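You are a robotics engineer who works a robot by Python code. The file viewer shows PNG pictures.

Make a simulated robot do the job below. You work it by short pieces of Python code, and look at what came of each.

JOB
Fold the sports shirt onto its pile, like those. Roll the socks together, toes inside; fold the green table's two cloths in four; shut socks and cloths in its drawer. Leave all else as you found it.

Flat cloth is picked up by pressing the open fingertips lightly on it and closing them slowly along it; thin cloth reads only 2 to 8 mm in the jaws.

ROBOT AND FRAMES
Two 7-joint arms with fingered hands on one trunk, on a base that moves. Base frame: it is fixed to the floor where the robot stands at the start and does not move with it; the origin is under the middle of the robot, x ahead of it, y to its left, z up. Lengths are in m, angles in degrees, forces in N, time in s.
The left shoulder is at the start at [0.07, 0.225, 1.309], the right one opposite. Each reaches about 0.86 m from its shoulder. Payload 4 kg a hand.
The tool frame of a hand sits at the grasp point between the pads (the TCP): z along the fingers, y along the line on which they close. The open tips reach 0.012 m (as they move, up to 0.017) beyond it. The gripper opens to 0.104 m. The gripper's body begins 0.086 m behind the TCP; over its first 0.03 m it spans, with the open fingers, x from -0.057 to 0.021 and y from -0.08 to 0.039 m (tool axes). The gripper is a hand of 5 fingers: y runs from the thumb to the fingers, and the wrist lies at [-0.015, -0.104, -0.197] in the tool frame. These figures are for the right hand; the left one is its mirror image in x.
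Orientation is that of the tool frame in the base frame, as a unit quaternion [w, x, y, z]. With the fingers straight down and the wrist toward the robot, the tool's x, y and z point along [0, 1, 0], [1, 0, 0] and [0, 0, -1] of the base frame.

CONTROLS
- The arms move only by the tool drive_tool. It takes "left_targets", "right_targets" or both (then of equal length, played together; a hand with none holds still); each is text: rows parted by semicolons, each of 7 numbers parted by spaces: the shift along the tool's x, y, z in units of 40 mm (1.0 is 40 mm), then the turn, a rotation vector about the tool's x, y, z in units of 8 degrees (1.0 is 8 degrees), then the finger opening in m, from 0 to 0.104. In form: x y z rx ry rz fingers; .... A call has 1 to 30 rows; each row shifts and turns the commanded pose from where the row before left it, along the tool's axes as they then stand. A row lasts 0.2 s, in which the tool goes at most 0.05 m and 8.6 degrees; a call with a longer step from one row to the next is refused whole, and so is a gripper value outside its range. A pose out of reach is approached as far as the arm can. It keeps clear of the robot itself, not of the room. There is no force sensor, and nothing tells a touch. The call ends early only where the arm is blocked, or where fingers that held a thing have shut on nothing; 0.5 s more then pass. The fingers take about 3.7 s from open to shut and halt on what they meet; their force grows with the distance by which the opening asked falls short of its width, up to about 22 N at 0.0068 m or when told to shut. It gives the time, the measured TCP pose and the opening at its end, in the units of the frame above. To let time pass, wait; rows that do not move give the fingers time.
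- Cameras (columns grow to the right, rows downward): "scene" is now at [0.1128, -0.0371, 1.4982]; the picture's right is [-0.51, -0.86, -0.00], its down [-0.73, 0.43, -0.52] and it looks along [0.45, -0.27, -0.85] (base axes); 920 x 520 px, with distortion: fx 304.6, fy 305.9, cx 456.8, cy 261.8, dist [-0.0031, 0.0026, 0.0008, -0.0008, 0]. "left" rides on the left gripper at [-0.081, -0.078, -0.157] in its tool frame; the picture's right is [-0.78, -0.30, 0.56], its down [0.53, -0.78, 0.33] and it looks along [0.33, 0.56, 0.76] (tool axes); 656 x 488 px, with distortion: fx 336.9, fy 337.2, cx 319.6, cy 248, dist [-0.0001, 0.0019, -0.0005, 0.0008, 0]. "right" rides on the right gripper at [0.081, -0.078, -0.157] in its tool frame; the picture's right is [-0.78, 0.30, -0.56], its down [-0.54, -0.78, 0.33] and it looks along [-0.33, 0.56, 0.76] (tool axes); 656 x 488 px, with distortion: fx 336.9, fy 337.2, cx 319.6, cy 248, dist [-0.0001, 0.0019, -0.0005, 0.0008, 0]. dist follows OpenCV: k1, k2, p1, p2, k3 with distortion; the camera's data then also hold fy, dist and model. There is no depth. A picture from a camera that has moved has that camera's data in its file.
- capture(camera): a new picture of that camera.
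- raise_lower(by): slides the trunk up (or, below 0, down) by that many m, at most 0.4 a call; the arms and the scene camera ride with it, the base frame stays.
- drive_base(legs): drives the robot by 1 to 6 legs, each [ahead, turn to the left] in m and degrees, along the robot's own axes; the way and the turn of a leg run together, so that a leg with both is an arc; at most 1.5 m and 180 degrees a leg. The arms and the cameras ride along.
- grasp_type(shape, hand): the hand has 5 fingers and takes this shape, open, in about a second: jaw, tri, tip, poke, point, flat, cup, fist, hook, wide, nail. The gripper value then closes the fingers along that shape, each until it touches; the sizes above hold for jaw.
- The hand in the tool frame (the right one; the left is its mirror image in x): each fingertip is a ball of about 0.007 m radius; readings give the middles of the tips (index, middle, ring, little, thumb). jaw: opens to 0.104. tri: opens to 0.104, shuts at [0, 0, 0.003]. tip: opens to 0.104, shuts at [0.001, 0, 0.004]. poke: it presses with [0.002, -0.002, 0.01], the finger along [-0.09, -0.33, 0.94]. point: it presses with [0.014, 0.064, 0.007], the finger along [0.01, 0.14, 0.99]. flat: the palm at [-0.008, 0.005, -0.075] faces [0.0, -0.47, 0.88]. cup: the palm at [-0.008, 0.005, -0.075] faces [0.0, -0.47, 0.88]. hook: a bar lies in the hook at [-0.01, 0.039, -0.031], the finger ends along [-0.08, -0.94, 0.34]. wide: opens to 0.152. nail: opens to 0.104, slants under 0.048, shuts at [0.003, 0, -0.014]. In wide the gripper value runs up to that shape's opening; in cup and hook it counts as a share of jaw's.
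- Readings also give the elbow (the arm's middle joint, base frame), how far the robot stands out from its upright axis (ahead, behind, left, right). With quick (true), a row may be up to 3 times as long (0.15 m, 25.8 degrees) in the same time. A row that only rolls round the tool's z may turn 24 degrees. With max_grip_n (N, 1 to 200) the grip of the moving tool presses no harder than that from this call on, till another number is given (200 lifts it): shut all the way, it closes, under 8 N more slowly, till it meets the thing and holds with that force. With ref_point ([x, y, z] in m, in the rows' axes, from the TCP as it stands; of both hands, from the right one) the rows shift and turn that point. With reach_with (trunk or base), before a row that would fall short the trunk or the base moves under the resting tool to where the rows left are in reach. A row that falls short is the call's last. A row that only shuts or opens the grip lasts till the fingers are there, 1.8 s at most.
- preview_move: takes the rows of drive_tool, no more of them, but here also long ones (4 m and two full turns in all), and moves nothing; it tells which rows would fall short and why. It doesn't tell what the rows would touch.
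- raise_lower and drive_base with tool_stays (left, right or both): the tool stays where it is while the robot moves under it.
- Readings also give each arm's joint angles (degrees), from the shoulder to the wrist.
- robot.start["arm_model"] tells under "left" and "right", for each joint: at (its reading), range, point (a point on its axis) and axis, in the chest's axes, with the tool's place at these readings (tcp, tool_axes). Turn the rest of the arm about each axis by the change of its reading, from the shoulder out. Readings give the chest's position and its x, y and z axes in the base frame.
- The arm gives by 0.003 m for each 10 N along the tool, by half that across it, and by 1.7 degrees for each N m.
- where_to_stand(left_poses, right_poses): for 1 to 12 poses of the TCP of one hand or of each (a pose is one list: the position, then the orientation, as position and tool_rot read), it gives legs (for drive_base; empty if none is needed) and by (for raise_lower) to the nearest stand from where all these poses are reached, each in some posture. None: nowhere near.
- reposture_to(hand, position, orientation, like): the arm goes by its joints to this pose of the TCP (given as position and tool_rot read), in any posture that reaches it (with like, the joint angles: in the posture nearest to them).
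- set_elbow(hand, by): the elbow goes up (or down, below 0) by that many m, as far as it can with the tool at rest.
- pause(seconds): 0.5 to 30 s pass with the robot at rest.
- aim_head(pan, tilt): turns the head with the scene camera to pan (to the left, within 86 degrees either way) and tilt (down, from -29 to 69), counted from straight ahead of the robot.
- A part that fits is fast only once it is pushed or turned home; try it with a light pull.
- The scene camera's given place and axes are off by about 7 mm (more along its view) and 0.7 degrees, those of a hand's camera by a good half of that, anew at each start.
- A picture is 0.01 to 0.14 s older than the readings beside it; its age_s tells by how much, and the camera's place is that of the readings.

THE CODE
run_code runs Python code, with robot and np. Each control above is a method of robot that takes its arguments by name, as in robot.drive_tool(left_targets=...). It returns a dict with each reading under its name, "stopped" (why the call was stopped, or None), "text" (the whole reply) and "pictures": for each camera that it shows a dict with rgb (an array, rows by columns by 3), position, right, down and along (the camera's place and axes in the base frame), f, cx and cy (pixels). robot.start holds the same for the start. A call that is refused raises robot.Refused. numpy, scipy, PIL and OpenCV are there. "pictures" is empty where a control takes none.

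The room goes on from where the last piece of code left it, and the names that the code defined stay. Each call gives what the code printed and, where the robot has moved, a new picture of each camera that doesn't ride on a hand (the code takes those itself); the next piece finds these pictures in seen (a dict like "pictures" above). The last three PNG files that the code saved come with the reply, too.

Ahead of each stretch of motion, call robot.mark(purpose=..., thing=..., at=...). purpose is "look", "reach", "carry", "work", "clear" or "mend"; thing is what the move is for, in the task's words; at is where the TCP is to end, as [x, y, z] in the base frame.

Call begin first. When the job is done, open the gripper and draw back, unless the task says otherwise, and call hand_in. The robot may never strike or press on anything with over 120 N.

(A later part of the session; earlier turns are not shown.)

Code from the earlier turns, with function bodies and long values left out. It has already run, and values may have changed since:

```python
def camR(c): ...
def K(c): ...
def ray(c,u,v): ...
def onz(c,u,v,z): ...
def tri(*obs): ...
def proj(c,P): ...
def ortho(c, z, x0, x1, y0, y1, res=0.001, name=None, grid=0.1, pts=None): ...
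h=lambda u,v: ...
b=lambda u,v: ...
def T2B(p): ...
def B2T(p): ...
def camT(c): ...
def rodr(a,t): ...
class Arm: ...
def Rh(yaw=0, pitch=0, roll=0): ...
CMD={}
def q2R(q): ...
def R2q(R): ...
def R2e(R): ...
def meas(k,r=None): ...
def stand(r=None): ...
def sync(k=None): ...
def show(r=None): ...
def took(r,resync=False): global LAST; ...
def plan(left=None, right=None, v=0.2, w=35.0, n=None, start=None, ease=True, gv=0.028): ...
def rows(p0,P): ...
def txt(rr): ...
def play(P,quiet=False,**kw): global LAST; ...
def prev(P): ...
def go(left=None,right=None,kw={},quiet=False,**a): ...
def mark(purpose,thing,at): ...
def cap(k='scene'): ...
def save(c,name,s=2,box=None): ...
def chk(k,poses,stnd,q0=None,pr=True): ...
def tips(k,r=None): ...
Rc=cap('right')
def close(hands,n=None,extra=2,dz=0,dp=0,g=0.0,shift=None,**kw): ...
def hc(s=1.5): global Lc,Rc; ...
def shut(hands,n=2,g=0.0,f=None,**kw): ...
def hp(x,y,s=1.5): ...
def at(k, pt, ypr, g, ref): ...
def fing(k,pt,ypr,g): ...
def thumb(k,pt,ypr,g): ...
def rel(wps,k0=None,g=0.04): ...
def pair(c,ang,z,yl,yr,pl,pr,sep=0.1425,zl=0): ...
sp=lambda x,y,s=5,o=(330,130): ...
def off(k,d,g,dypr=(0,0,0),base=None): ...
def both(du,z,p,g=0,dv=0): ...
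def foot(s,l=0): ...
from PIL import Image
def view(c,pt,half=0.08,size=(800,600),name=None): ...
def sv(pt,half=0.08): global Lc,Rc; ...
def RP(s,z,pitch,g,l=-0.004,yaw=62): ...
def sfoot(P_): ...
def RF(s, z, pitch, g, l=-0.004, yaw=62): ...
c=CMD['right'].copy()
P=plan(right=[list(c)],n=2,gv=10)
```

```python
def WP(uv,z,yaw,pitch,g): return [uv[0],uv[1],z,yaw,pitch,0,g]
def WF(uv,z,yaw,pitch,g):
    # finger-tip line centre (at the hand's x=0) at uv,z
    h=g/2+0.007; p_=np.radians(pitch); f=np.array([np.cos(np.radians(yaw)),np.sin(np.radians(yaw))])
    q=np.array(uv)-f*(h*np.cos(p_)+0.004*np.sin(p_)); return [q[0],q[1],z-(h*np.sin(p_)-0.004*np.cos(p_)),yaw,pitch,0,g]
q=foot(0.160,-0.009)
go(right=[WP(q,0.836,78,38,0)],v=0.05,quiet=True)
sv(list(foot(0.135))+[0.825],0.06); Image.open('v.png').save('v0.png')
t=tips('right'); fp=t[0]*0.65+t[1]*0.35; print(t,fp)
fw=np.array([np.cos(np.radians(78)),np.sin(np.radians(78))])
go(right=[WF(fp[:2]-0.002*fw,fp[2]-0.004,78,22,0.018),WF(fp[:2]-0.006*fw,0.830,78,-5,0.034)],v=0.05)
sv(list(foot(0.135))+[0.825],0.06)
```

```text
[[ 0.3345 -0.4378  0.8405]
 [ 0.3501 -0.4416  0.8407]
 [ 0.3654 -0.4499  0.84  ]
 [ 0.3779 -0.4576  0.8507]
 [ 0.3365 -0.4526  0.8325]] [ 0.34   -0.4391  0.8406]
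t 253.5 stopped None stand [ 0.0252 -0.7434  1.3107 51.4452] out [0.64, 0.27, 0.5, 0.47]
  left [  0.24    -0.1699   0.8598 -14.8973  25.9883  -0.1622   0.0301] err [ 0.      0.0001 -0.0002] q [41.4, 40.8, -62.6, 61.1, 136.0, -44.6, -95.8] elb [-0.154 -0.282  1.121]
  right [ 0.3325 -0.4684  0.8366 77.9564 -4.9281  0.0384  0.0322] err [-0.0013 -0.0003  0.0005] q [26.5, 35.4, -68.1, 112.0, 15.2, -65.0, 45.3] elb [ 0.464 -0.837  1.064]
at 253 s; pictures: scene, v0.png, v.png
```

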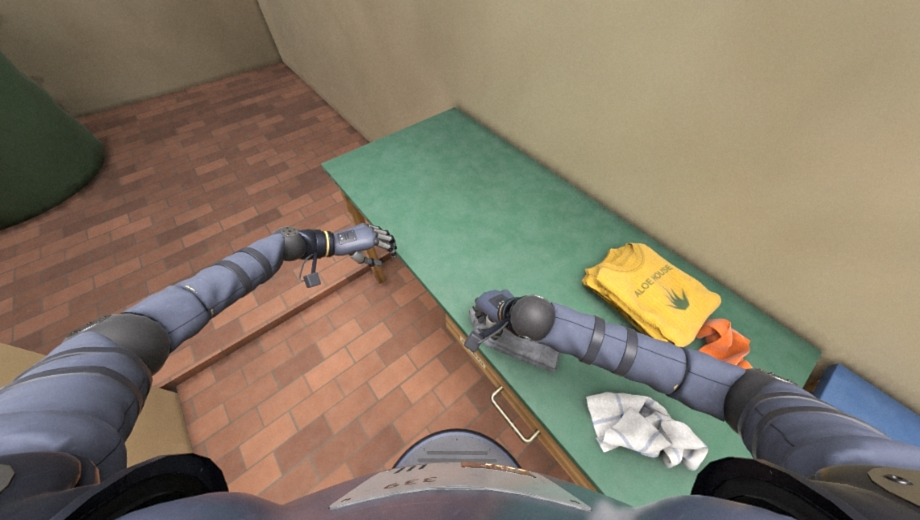

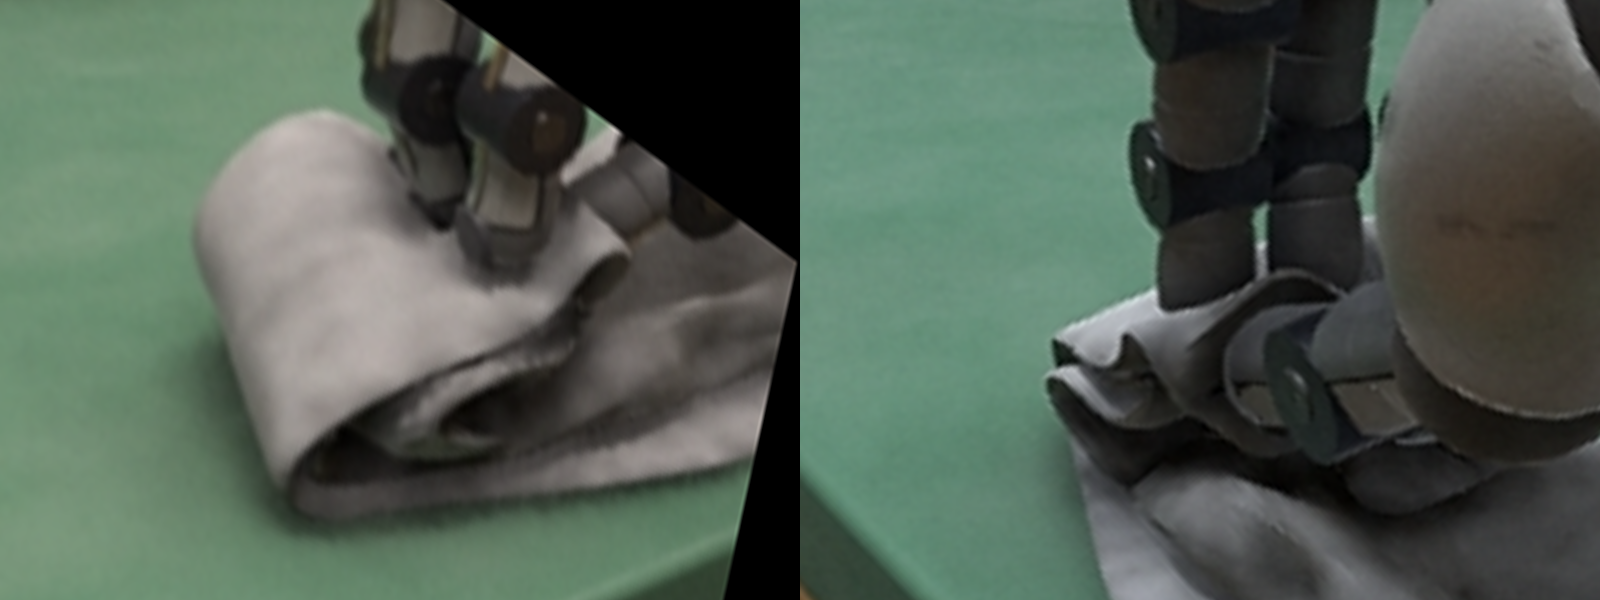

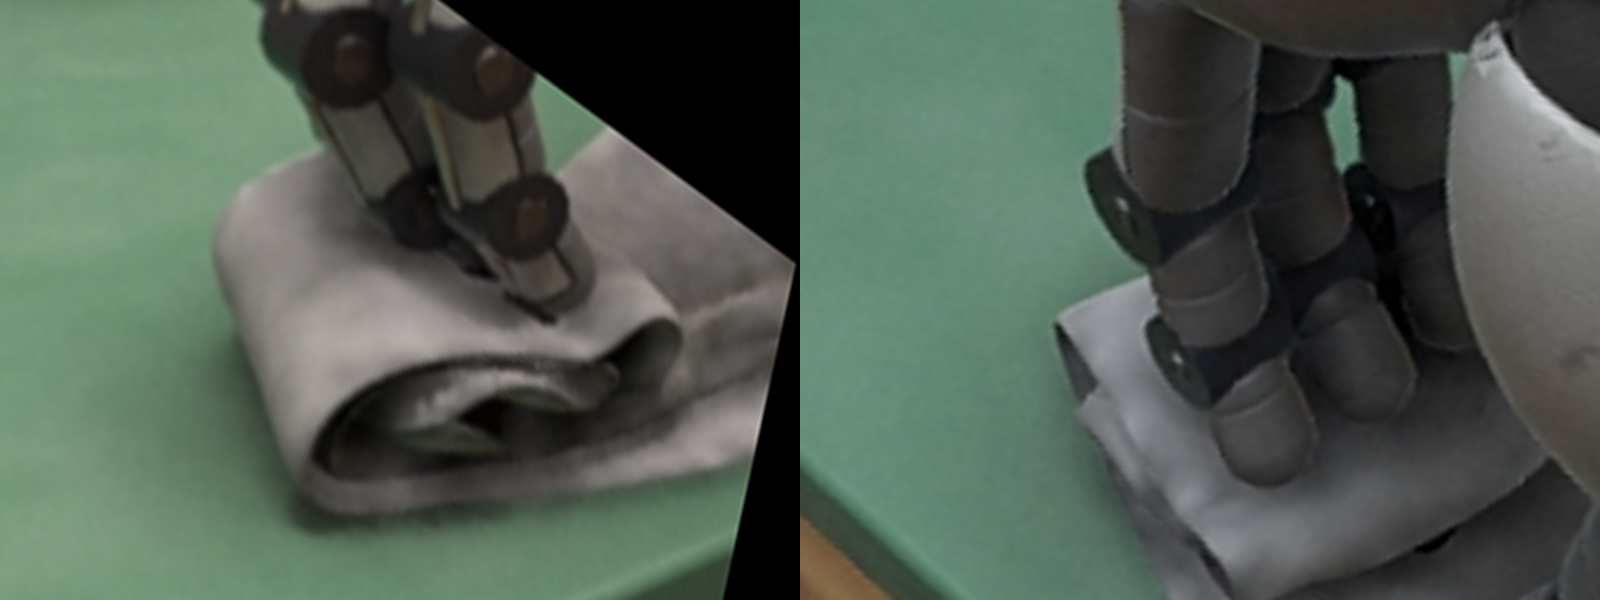

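```python
mark('reach','socks',[0.36,-0.39,0.82])
f0=fp[:2]-0.006*fw
P=plan(left=[[0.228,-0.215,0.858,-14,26,0,0.03],[0.212,-0.27,0.856,-13,26,0,0.03],[0.20,-0.31,0.855,-12,26,0,0.03]],
       right=[WF(f0,0.852,78,-12,0.04),WF(f0+[0.012,0.03],0.868,76,-22,0.05),WF([0.364,-0.382],0.858,74,-28,0.056)],v=0.10)
r=prev(P); ok='every row' in r['text']; print(ok)
if ok:
    play(P); sv([0.35,-0.44,0.82],0.07)
    ortho(Rc,0.82,0.28,0.44,-0.56,-0.36,res=0.00025,name='o2.png',grid=0.02,pts=[tuple(t[:2])+(0.82,) for t in tips('right')])
```

```text
every row is in reach
left fingertips at the last pose, as now bent (base frame): [[0.297, -0.25, 0.861], [0.296, -0.233, 0.861], [0.294, -0.216, 0.865], [0.29, -0.201, 0.878], [0.256, -0.246, 0.842]]
right fingertips at the last pose, as now bent (base frame): [[0.447, -0.28, 0.864], [0.464, -0.28, 0.864], [0.481, -0.278, 0.867], [0.495, -0.271, 0.877], [0.452, -0.322, 0.887]]
True
t 255.9 stopped None stand [ 0.0249 -0.7436  1.3108 51.4452] out [0.55, 0.27, 0.56, 0.39]
  left [  0.1993  -0.3101   0.8548 -12.0439  26.089    0.0912   0.0301] err [-0.0007 -0.0001 -0.0002] q [29.2, 54.7, -70.1, 96.7, 134.9, -16.5, -91.8] elb [-0.243 -0.305  1.134]
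  right [  0.3552  -0.4096   0.8784  73.7705 -27.9049  -0.1564   0.0545] err [-0.0008  0.0003  0.0004] q [43.9, 19.5, -63.9, 89.8, 41.6, -87.7, 35.4] elb [ 0.459 -0.711  1.089]
at 256 s; pictures: scene, v.png, o2.png
```

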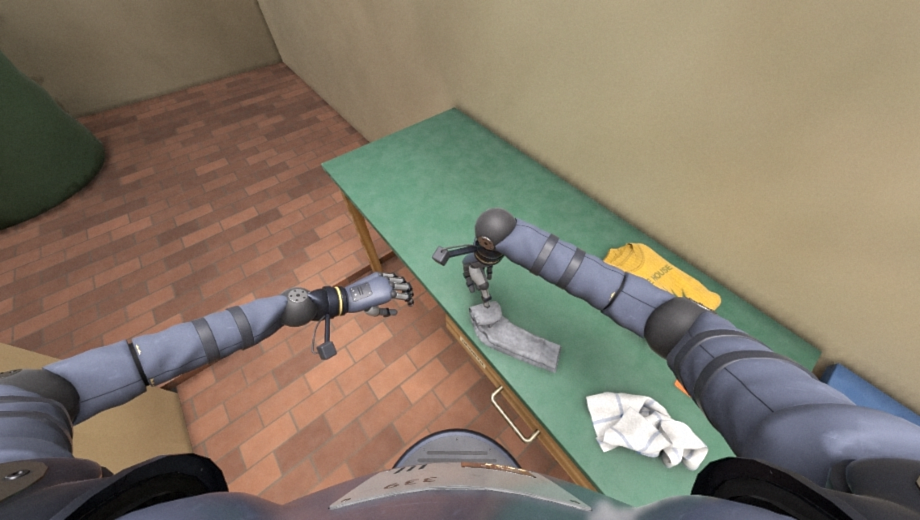

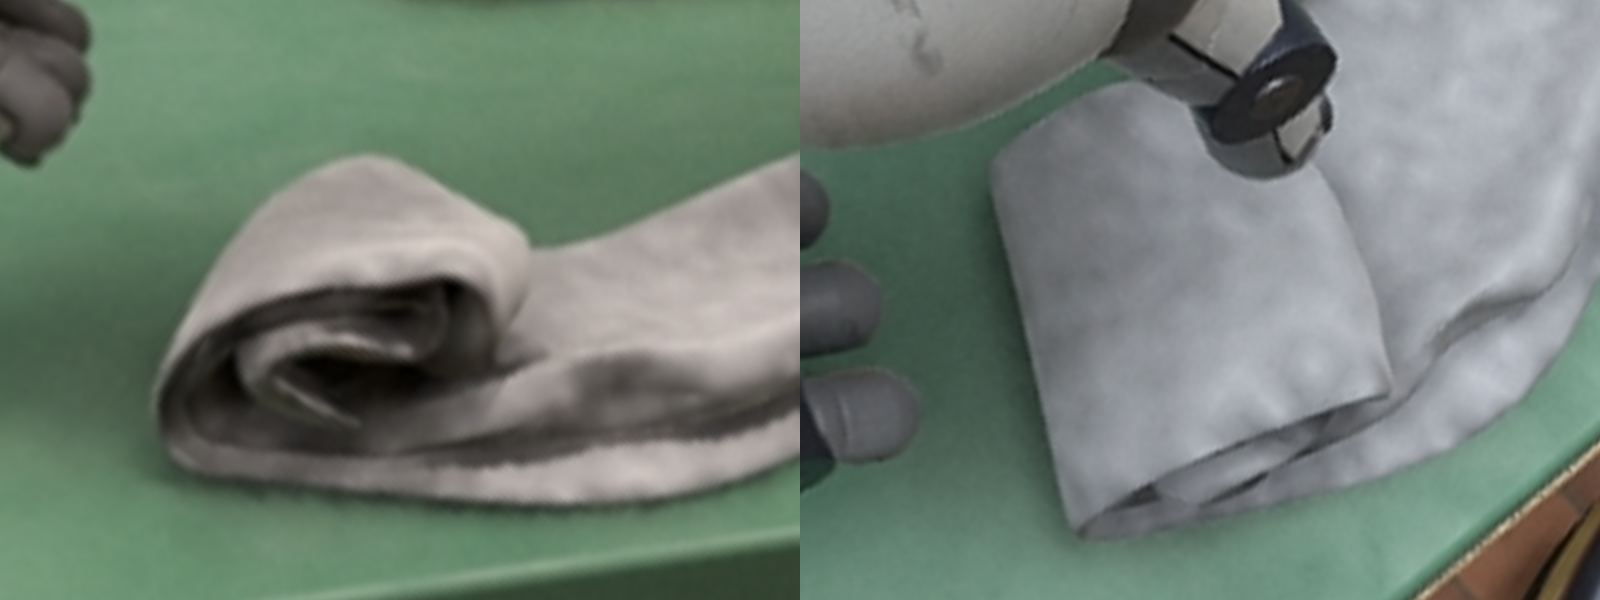

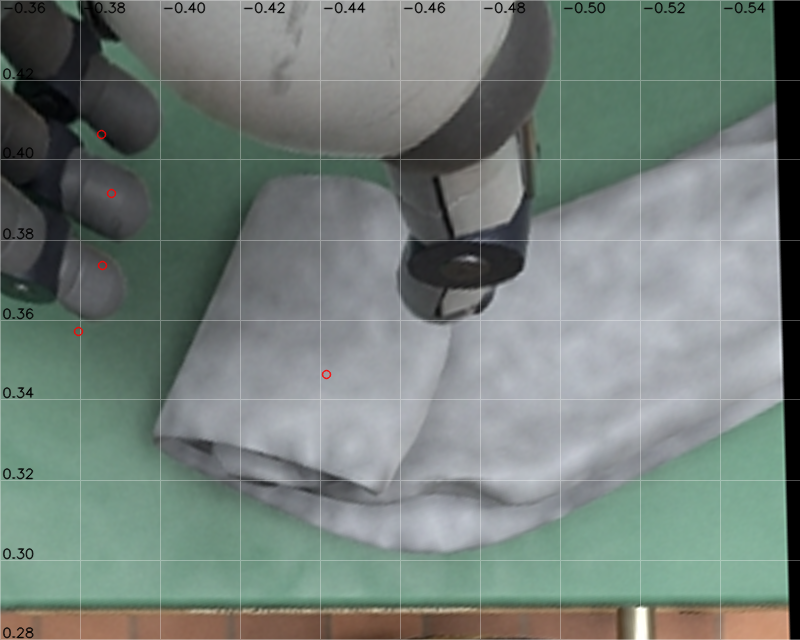

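```python
def U(a): return np.array([np.cos(np.radians(a)),np.sin(np.radians(a))])
def clamp(f=6,dz=-0.003):
    c=CMD['right'].copy(); c[2]+=dz; c[6]=0.0
    P=plan(right=[list(c)],n=2,gv=10); play(P,quiet=True,max_grip_n=f)
    return shut(['right'],n=1,f=f)
e=np.array([0.355,-0.4085]); fw=U(69)
go(right=[WF(e+0.018*fw,0.822,69,-33,0.052),WF(e+0.014*fw,0.8095,69,-34,0.046),WF(e-0.011*fw,0.8095,69,-34,0.018)],v=0.07,quiet=True)
mark('work','socks',[0.367,-0.53,0.845])
clamp()
c=CMD['right'].copy(); print(c)
go(right=[[c[0]-0.002,c[1]-0.010,0.842,74,-15,0,0],[0.343,-0.465,0.866,88,8,0,0]],v=0.07)
sv([0.345,-0.47,0.83],0.07)
```

```text
t 260.1 stopped None stand [ 0.025  -0.7437  1.3108 51.4452] out [0.53, 0.27, 0.56, 0.38]
  left [  0.1993  -0.31     0.8548 -12.0439  26.089    0.0912   0.0301] err [-0.0007 -0.     -0.0002] q [29.2, 54.7, -70.1, 96.6, 134.9, -16.6, -91.8] elb [-0.243 -0.305  1.134]
  right [  0.3463  -0.429    0.8197  68.7096 -33.9955  -0.181    0.0139] err [-0.0008  0.      0.0009] q [39.8, 17.1, -64.9, 81.4, 40.6, -85.2, 37.1] elb [ 0.439 -0.713  1.07 ]
right tips [[0.0058, 0.0112, 0.0031], [-0.0117, 0.0145, 0.0035], [-0.0281, 0.0096, -0.0002], [-0.0416, 0.0098, -0.0124], [0.0008, -0.0123, 0.0021]]
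[  0.3471  -0.4291   0.8188  69.     -34.       0.       0.    ]
t 262.4 stopped None stand [ 0.0251 -0.7437  1.3109 51.4452] out [0.51, 0.27, 0.56, 0.51]
  left [  0.1995  -0.3101   0.8548 -12.0229  26.1654   0.0006   0.0301] err [-0.0005 -0.0001 -0.0002] q [29.2, 54.7, -70.0, 96.6, 134.9, -16.6, -91.8] elb [-0.243 -0.305  1.134]
  right [ 0.3421 -0.4649  0.8668 88.0795  7.7622  0.2238  0.013 ] err [-0.0009  0.0001  0.0008] q [24.8, 43.8, -67.5, 117.2, 11.8, -48.0, 40.6] elb [ 0.483 -0.875  1.087]
at 262 s; pictures: scene, v.png
```

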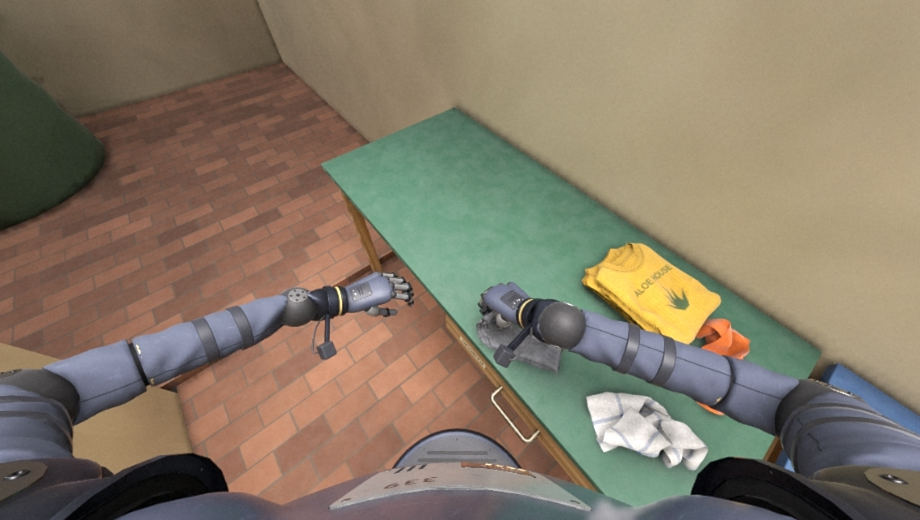

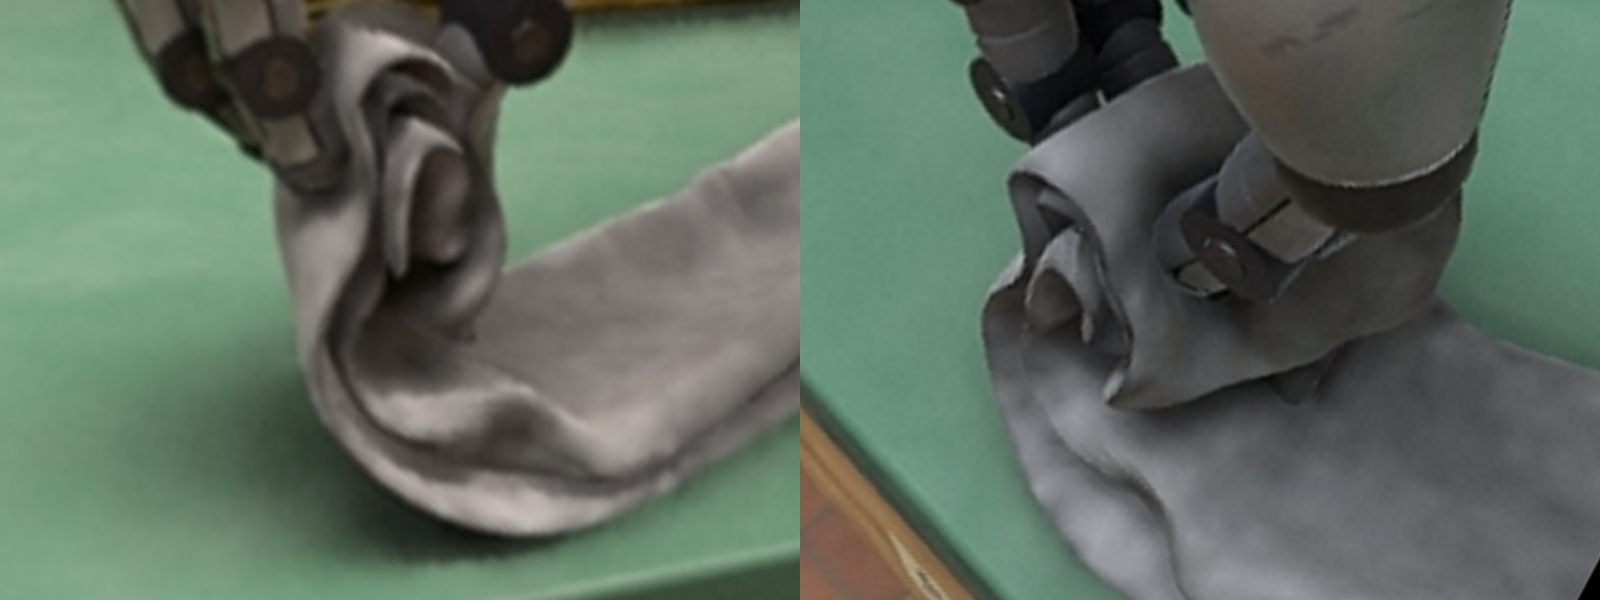

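```python
P=plan(right=[[0.348,-0.490,0.858,100,24,0,0],[0.361,-0.520,0.846,112,40,0,0]],v=0.06)
r=prev(P); ok='every row' in r['text']; print(ok)
if ok:
    play(P); sv([0.355,-0.505,0.83],0.07)
```

```text
every row is in reach
right fingertips at the last pose, as now bent (base frame): [[0.475, -0.398, 0.852], [0.488, -0.387, 0.854], [0.505, -0.381, 0.851], [0.52, -0.378, 0.862], [0.491, -0.409, 0.838]]
True
t 264.5 stopped None stand [ 0.0253 -0.7437  1.3109 51.4452] out [0.51, 0.27, 0.56, 0.56]
  left [  0.1995  -0.31     0.8548 -12.0439  26.089    0.0912   0.0301] err [-0.0005  0.     -0.0002] q [29.2, 54.7, -70.0, 96.6, 134.9, -16.6, -91.8] elb [-0.243 -0.305  1.135]
  right [  0.3609  -0.5204   0.8466 111.8676  39.9076   0.0529   0.0119] err [-0.0001 -0.0004  0.0006] q [5.6, 53.7, -55.5, 98.1, -4.6, 23.4, 36.9] elb [ 0.465 -0.965  1.104]
at 265 s; pictures: scene, v.png
```

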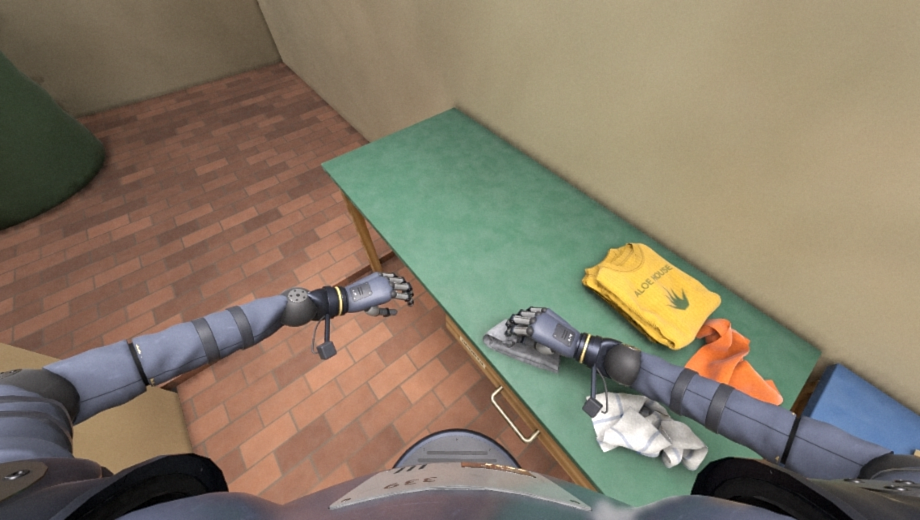

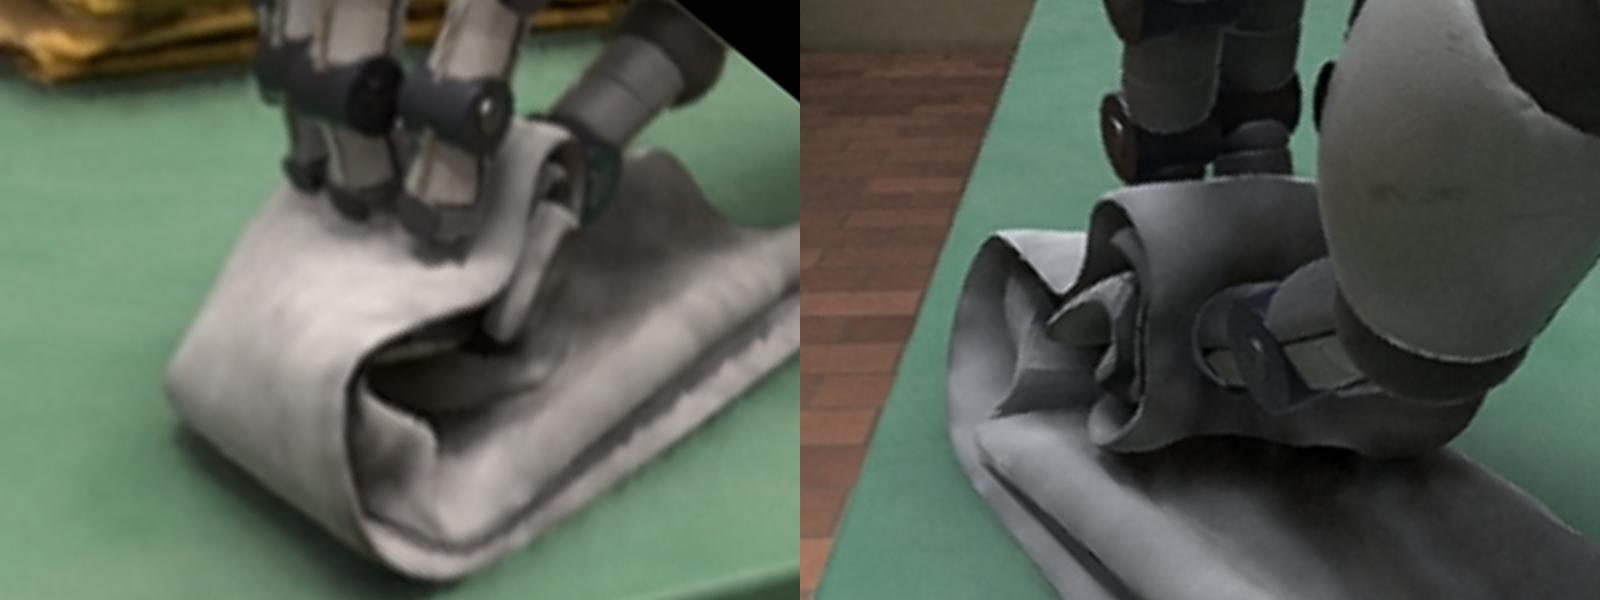

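```python
t=tips('right'); fp=t[0]*0.65+t[1]*0.35; print(t,fp); fw=U(114)
go(right=[WF(fp[:2]-0.004*fw,fp[2]-0.002,113,24,0.028),WF(fp[:2]-0.016*fw,0.843,115,-4,0.048)],v=0.05)
sv([0.36,-0.515,0.83],0.07)
```

```text
[[ 0.3515 -0.5118  0.8513]
 [ 0.3669 -0.5049  0.8532]
 [ 0.3836 -0.5037  0.8513]
 [ 0.3996 -0.5054  0.8619]
 [ 0.3629 -0.527   0.838 ]] [ 0.3569 -0.5093  0.852 ]
t 267.6 stopped None stand [ 0.0252 -0.7441  1.311  51.4399] out [0.51, 0.27, 0.56, 0.53]
  left [  0.1994  -0.3103   0.855  -12.0242  26.0076   0.0061   0.0301] err [-0.0006 -0.0003 -0.    ] q [29.2, 54.7, -70.1, 96.6, 134.9, -16.6, -91.8] elb [-0.243 -0.305  1.135]
  right [  0.3756  -0.552    0.8504 114.8957  -4.023    0.0186   0.0482] err [-0.0008 -0.0003  0.0012] q [86.0, 46.1, -140.3, 115.9, 17.6, -18.6, 56.0] elb [ 0.571 -0.788  1.279]
at 268 s; pictures: scene, v.png
```

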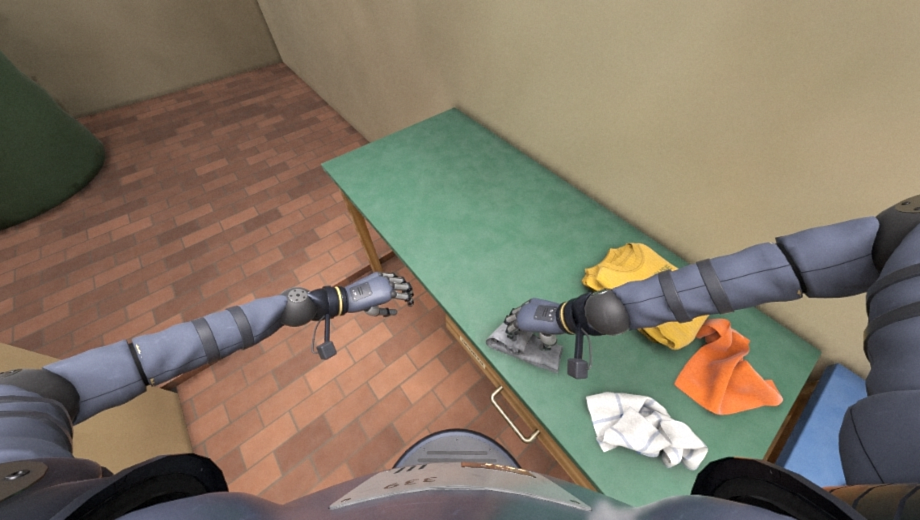

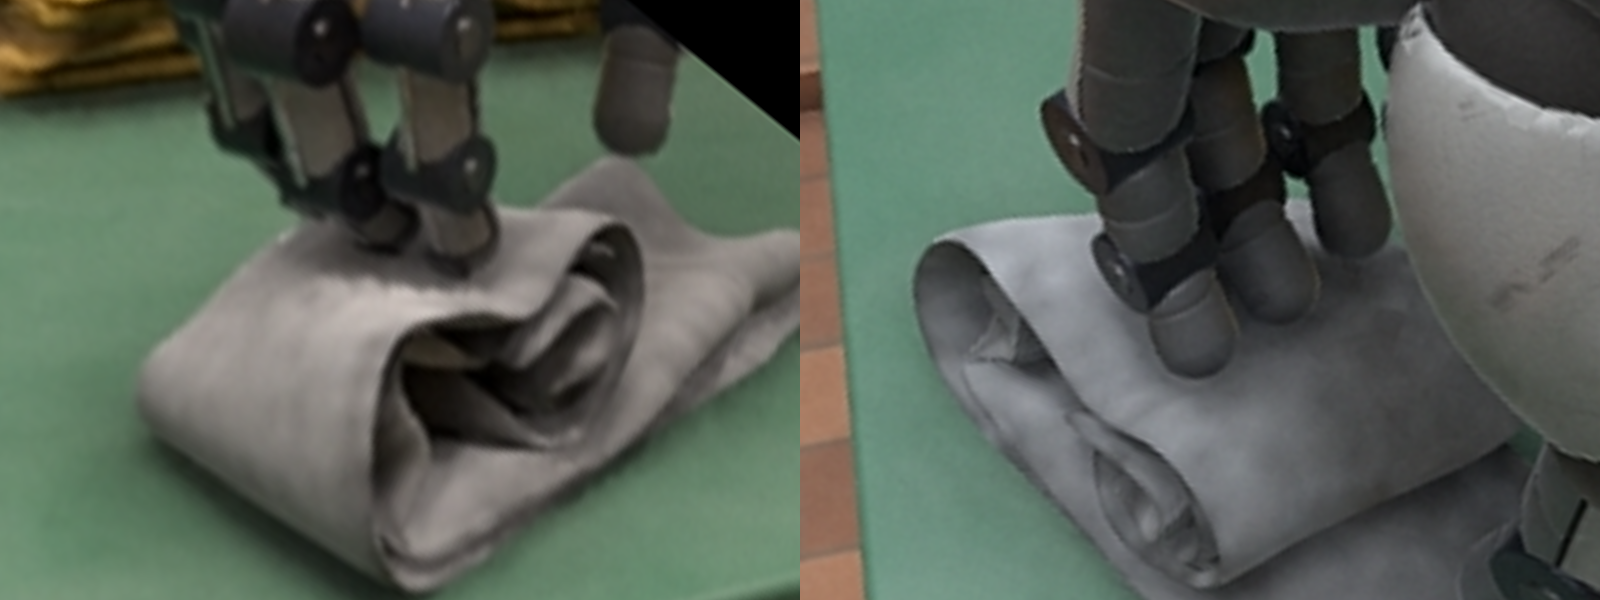

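```python
mark('reach','socks',[0.345,-0.47,0.82])
f0=fp[:2]-0.016*fw
P=plan(left=[[0.195,-0.335,0.855,-14,26,0,0.03],[0.19,-0.36,0.855,-17,26,0,0.03],[0.188,-0.375,0.855,-20,26,0,0.03]],
       right=[WF(f0,0.868,114,-10,0.052),WF(f0+0.035*fw,0.882,110,-20,0.06),WF([0.338,-0.450],0.868,104,-28,0.07)],v=0.10)
r=prev(P); ok='every row' in r['text']; print(ok)
if ok:
    play(P); sv([0.36,-0.515,0.825],0.08)
    ortho(Rc,0.82,0.28,0.47,-0.66,-0.42,res=0.00025,name='o2.png',grid=0.02,pts=[tuple(t[:2])+(0.82,) for t in tips('right')])
```

```text
every row is in reach
left fingertips at the last pose, as now bent (base frame): [[0.303, -0.318, 0.861], [0.304, -0.301, 0.861], [0.303, -0.284, 0.865], [0.302, -0.269, 0.878], [0.262, -0.309, 0.842]]
right fingertips at the last pose, as now bent (base frame): [[0.446, -0.354, 0.874], [0.46, -0.345, 0.874], [0.474, -0.335, 0.877], [0.484, -0.321, 0.887], [0.479, -0.398, 0.905]]
True
t 269.7 stopped None stand [ 0.0253 -0.744   1.31   51.4452] out [0.49, 0.27, 0.56, 0.42]
  left [  0.1879  -0.3756   0.8543 -19.8975  25.9203   0.2405   0.0301] err [-0.0001 -0.0006 -0.0007] q [28.9, 55.8, -75.1, 103.4, 130.8, -15.7, -92.1] elb [-0.248 -0.305  1.136]
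  right [  0.3463  -0.4842   0.8924 104.1231 -28.1481   0.4138   0.0673] err [-0.0003  0.      0.0012] q [89.6, 24.6, -126.4, 106.0, 71.9, -47.8, 36.6] elb [ 0.531 -0.666  1.296]
at 270 s; pictures: scene, v.png, o2.png
```

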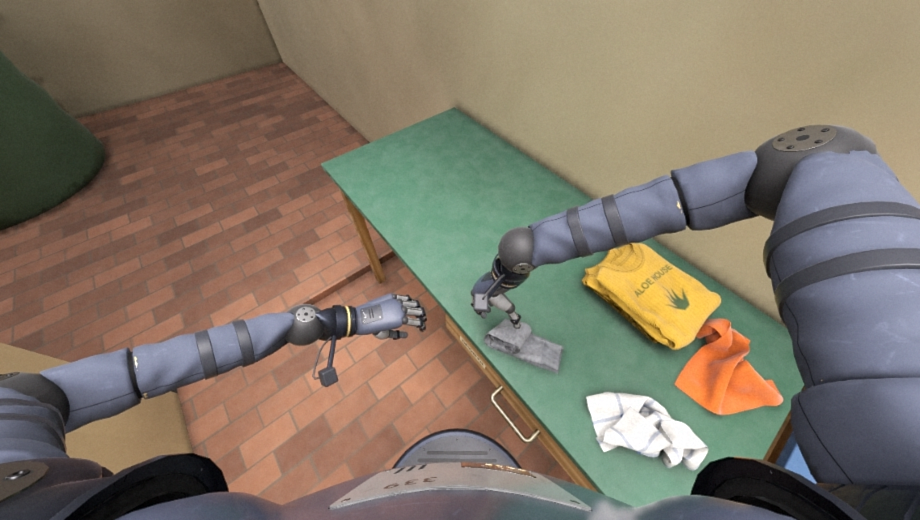

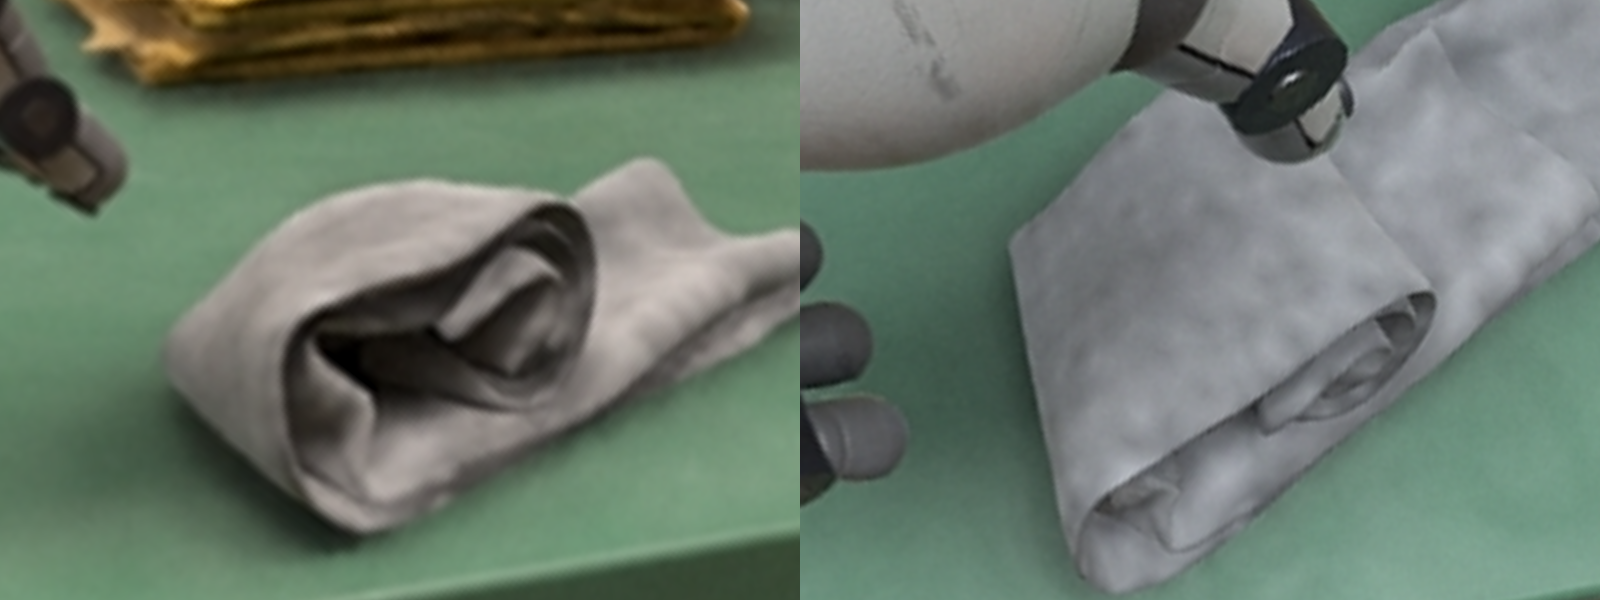

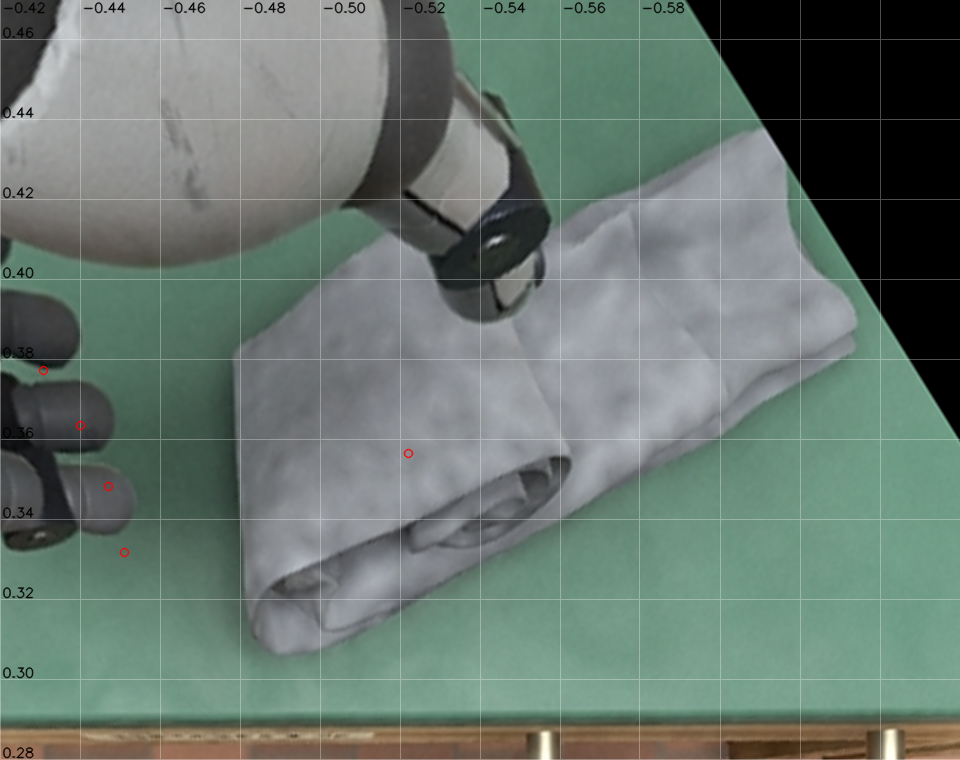

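```python
e=np.array([0.341,-0.481]); fw=U(108)
P=plan(right=[WF(e+0.022*fw,0.824,108,-33,0.066),WF(e+0.016*fw,0.8095,108,-34,0.058),WF(e-0.014*fw,0.8095,108,-34,0.026)],v=0.07)
r=prev(P); ok='every row' in r['text']; print(ok); assert ok
play(P,quiet=True)
mark('work','socks',[0.397,-0.593,0.85])
clamp()
c=CMD['right'].copy(); print(c)
go(right=[[c[0]+0.005,c[1]-0.011,0.845,110,-15,0,0],[0.370,-0.544,0.864,115,8,0,0]],v=0.07)
sv([0.375,-0.54,0.83],0.08)
```

```text
every row is in reach
right fingertips at the last pose, as now bent (base frame): [[0.45, -0.371, 0.798], [0.464, -0.362, 0.798], [0.476, -0.35, 0.801], [0.485, -0.336, 0.812], [0.493, -0.426, 0.847]]
True
t 274.0 stopped None stand [ 0.025  -0.7436  1.311  51.4452] out [0.48, 0.27, 0.56, 0.41]
  left [  0.1877  -0.3752   0.8545 -19.8975  25.9203   0.2405   0.0301] err [-0.0003 -0.0002 -0.0005] q [28.8, 55.8, -74.9, 103.3, 130.8, -15.8, -92.2] elb [-0.249 -0.306  1.137]
  right [  0.3492  -0.5077   0.8225 107.9387 -33.8778   0.0083   0.0167] err [-0.0005  0.0002  0.0015] q [78.1, 22.6, -125.2, 97.4, 68.4, -50.4, 29.6] elb [ 0.52  -0.663  1.236]
right tips [[0.0062, 0.0108, 0.003], [-0.0118, 0.0154, 0.0023], [-0.0285, 0.0099, 0.0003], [-0.0427, 0.0116, -0.0122], [-0.0004, -0.0107, 0.0012]]
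[  0.3498  -0.508    0.821  108.     -34.       0.       0.    ]
t 276.3 stopped None stand [ 0.0253 -0.7436  1.311  51.4452] out [0.45, 0.27, 0.56, 0.58]
  left [  0.1879  -0.3752   0.8544 -19.8975  25.9203   0.2405   0.0301] err [-0.0001 -0.0002 -0.0006] q [28.8, 55.7, -74.9, 103.3, 130.8, -15.8, -92.2] elb [-0.249 -0.306  1.137]
  right [  0.3695  -0.5441   0.8647 115.1102   7.7739   0.1752   0.0161] err [-0.0005 -0.0001  0.0007] q [67.3, 59.4, -118.3, 116.4, 24.6, -12.4, 33.5] elb [ 0.562 -0.871  1.232]
at 276 s; pictures: scene, v.png
```

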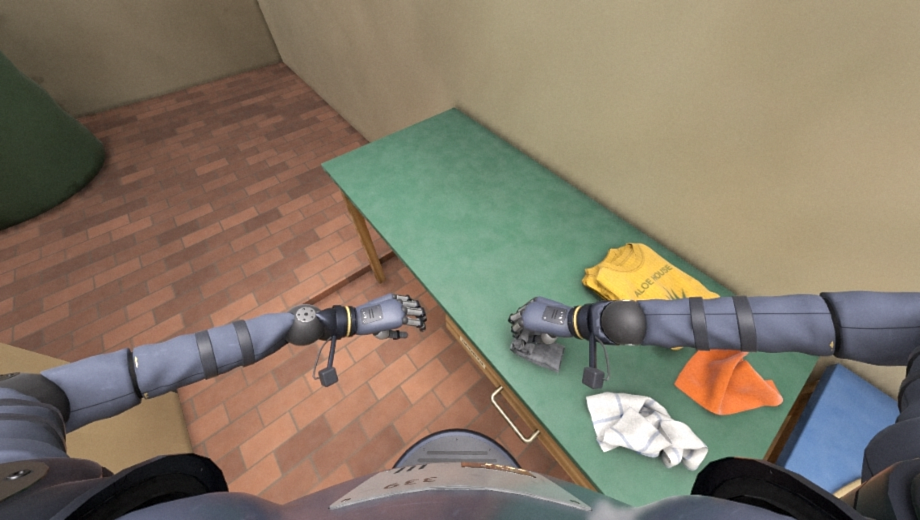

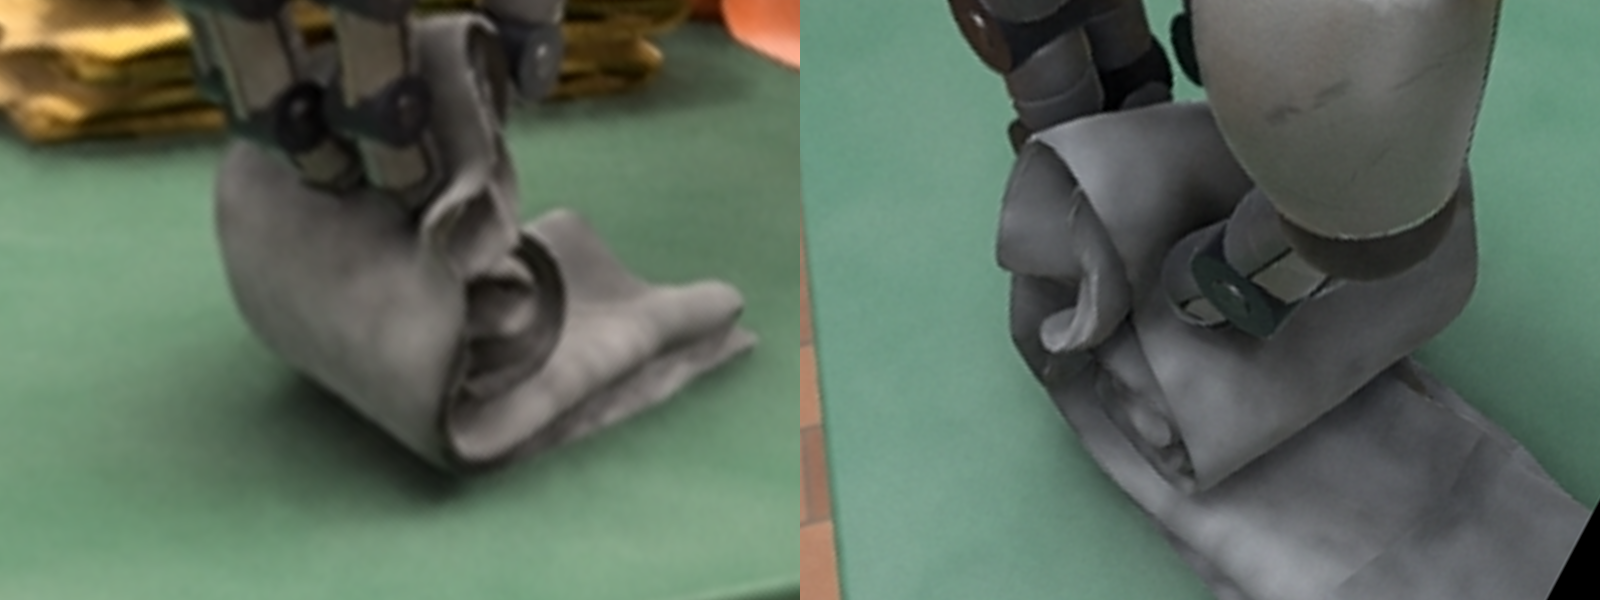

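```python
P=plan(right=[[0.381,-0.567,0.860,117,24,0,0],[0.394,-0.592,0.849,118,40,0,0]],v=0.06)
r=prev(P); ok='every row' in r['text']; print(ok); assert ok
play(P,quiet=True)
sv([0.39,-0.575,0.83],0.08); Image.open('v.png').save('v0.png')
t=tips('right'); fp=t[0]*0.65+t[1]*0.35; print(t,fp); fw=U(118)
go(right=[WF(fp[:2]-0.004*fw,fp[2]-0.002,118,24,0.034),WF(fp[:2]-0.018*fw,0.845,118,-4,0.056)],v=0.05)
sv([0.39,-0.585,0.83],0.08)
```

```text
every row is in reach
right fingertips at the last pose, as now bent (base frame): [[0.527, -0.46, 0.855], [0.537, -0.447, 0.857], [0.553, -0.439, 0.855], [0.568, -0.433, 0.867], [0.543, -0.469, 0.843]]
True
[[ 0.385  -0.585   0.8543]
 [ 0.3985 -0.5757  0.8565]
 [ 0.4153 -0.572   0.8549]
 [ 0.4314 -0.5711  0.8668]
 [ 0.3972 -0.5986  0.843 ]] [ 0.3897 -0.5818  0.8551]
t 281.4 stopped None stand [ 0.0251 -0.7432  1.3112 51.4452] out [0.45, 0.27, 0.56, 0.59]
  left [  0.1877  -0.375    0.8542 -19.8782  26.0022   0.1561   0.0301] err [-0.0003  0.     -0.0008] q [28.7, 55.7, -74.9, 103.2, 130.8, -15.8, -92.3] elb [-0.249 -0.306  1.137]
  right [  0.4142  -0.6276   0.8518 117.9808  -3.9587  -0.0221   0.0552] err [-0.0002  0.0006  0.0004] q [89.2, 61.2, -146.4, 118.1, 31.9, -10.4, 27.2] elb [ 0.572 -0.875  1.292]
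at 281 s; pictures: scene, v0.png, v.png
```

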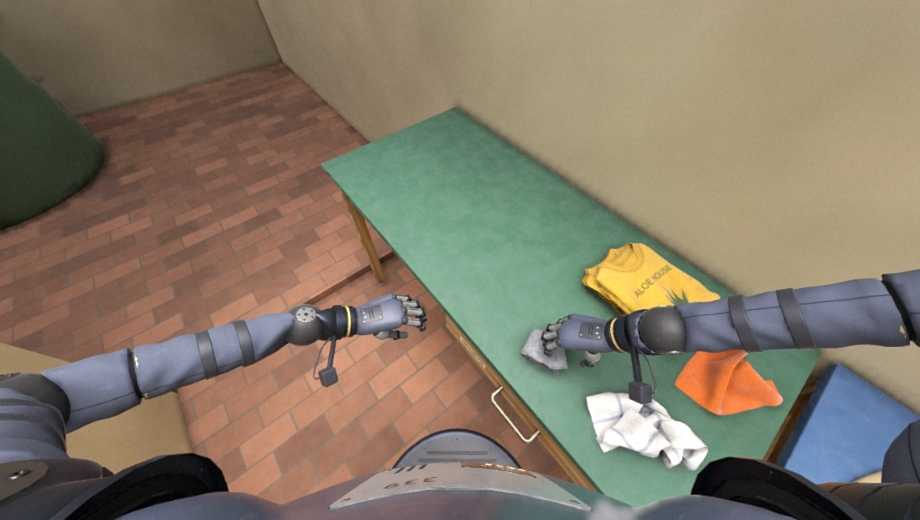

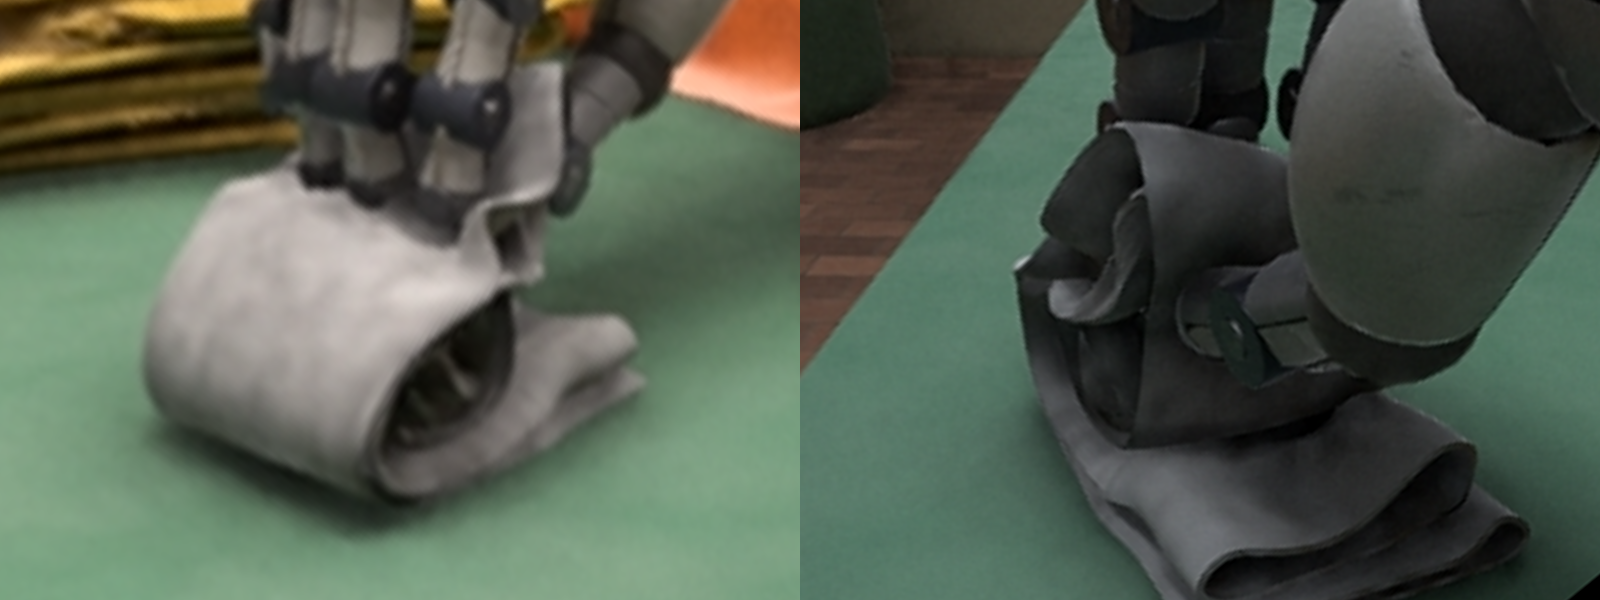

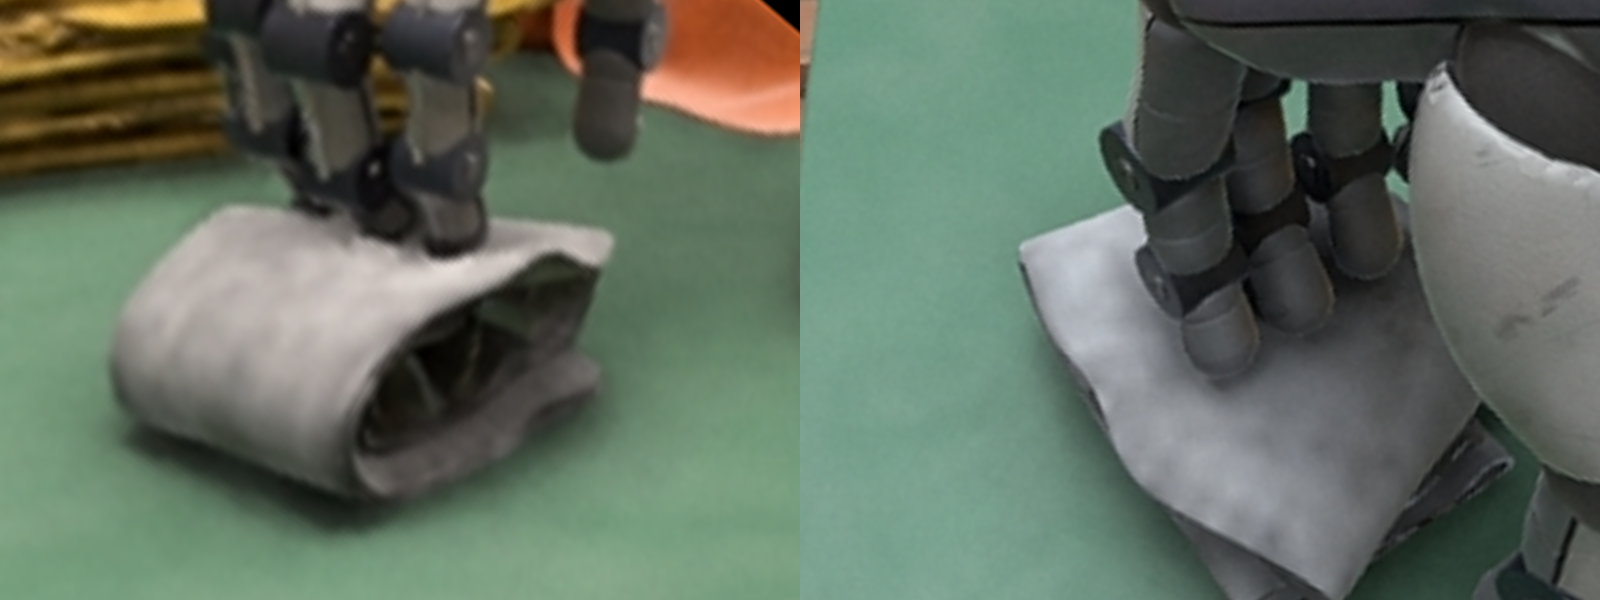

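```python
mark('clear','socks',[0.43,-0.64,0.94])
c=CMD['right'].copy()
go(right=[[c[0],c[1],0.88,116,-4,0,0.056],[0.44,-0.64,0.94,100,-4,0,0.05]],v=0.14)
sv([0.39,-0.585,0.83],0.08)
ortho(Rc,0.82,0.30,0.48,-0.68,-0.50,res=0.00025,name='o2.png',grid=0.02)
```

```text
t 283.0 stopped None stand [ 0.0249 -0.7441  1.3096 51.4452] out [0.45, 0.27, 0.56, 0.62]
  left [  0.1876  -0.3751   0.8551 -19.9187  25.9962   0.3316   0.0301] err [-0.0004 -0.0001  0.0001] q [29.1, 55.9, -75.1, 103.5, 130.7, -15.7, -91.9] elb [-0.249 -0.305  1.137]
  right [ 0.4393 -0.6403  0.9407 99.9491 -3.9512  0.191   0.0496] err [-0.0007 -0.0003  0.0007] q [98.1, 82.2, -137.4, 131.9, 53.2, -28.6, 14.8] elb [ 0.536 -0.985  1.303]
at 283 s; pictures: scene, v.png, o2.png
```

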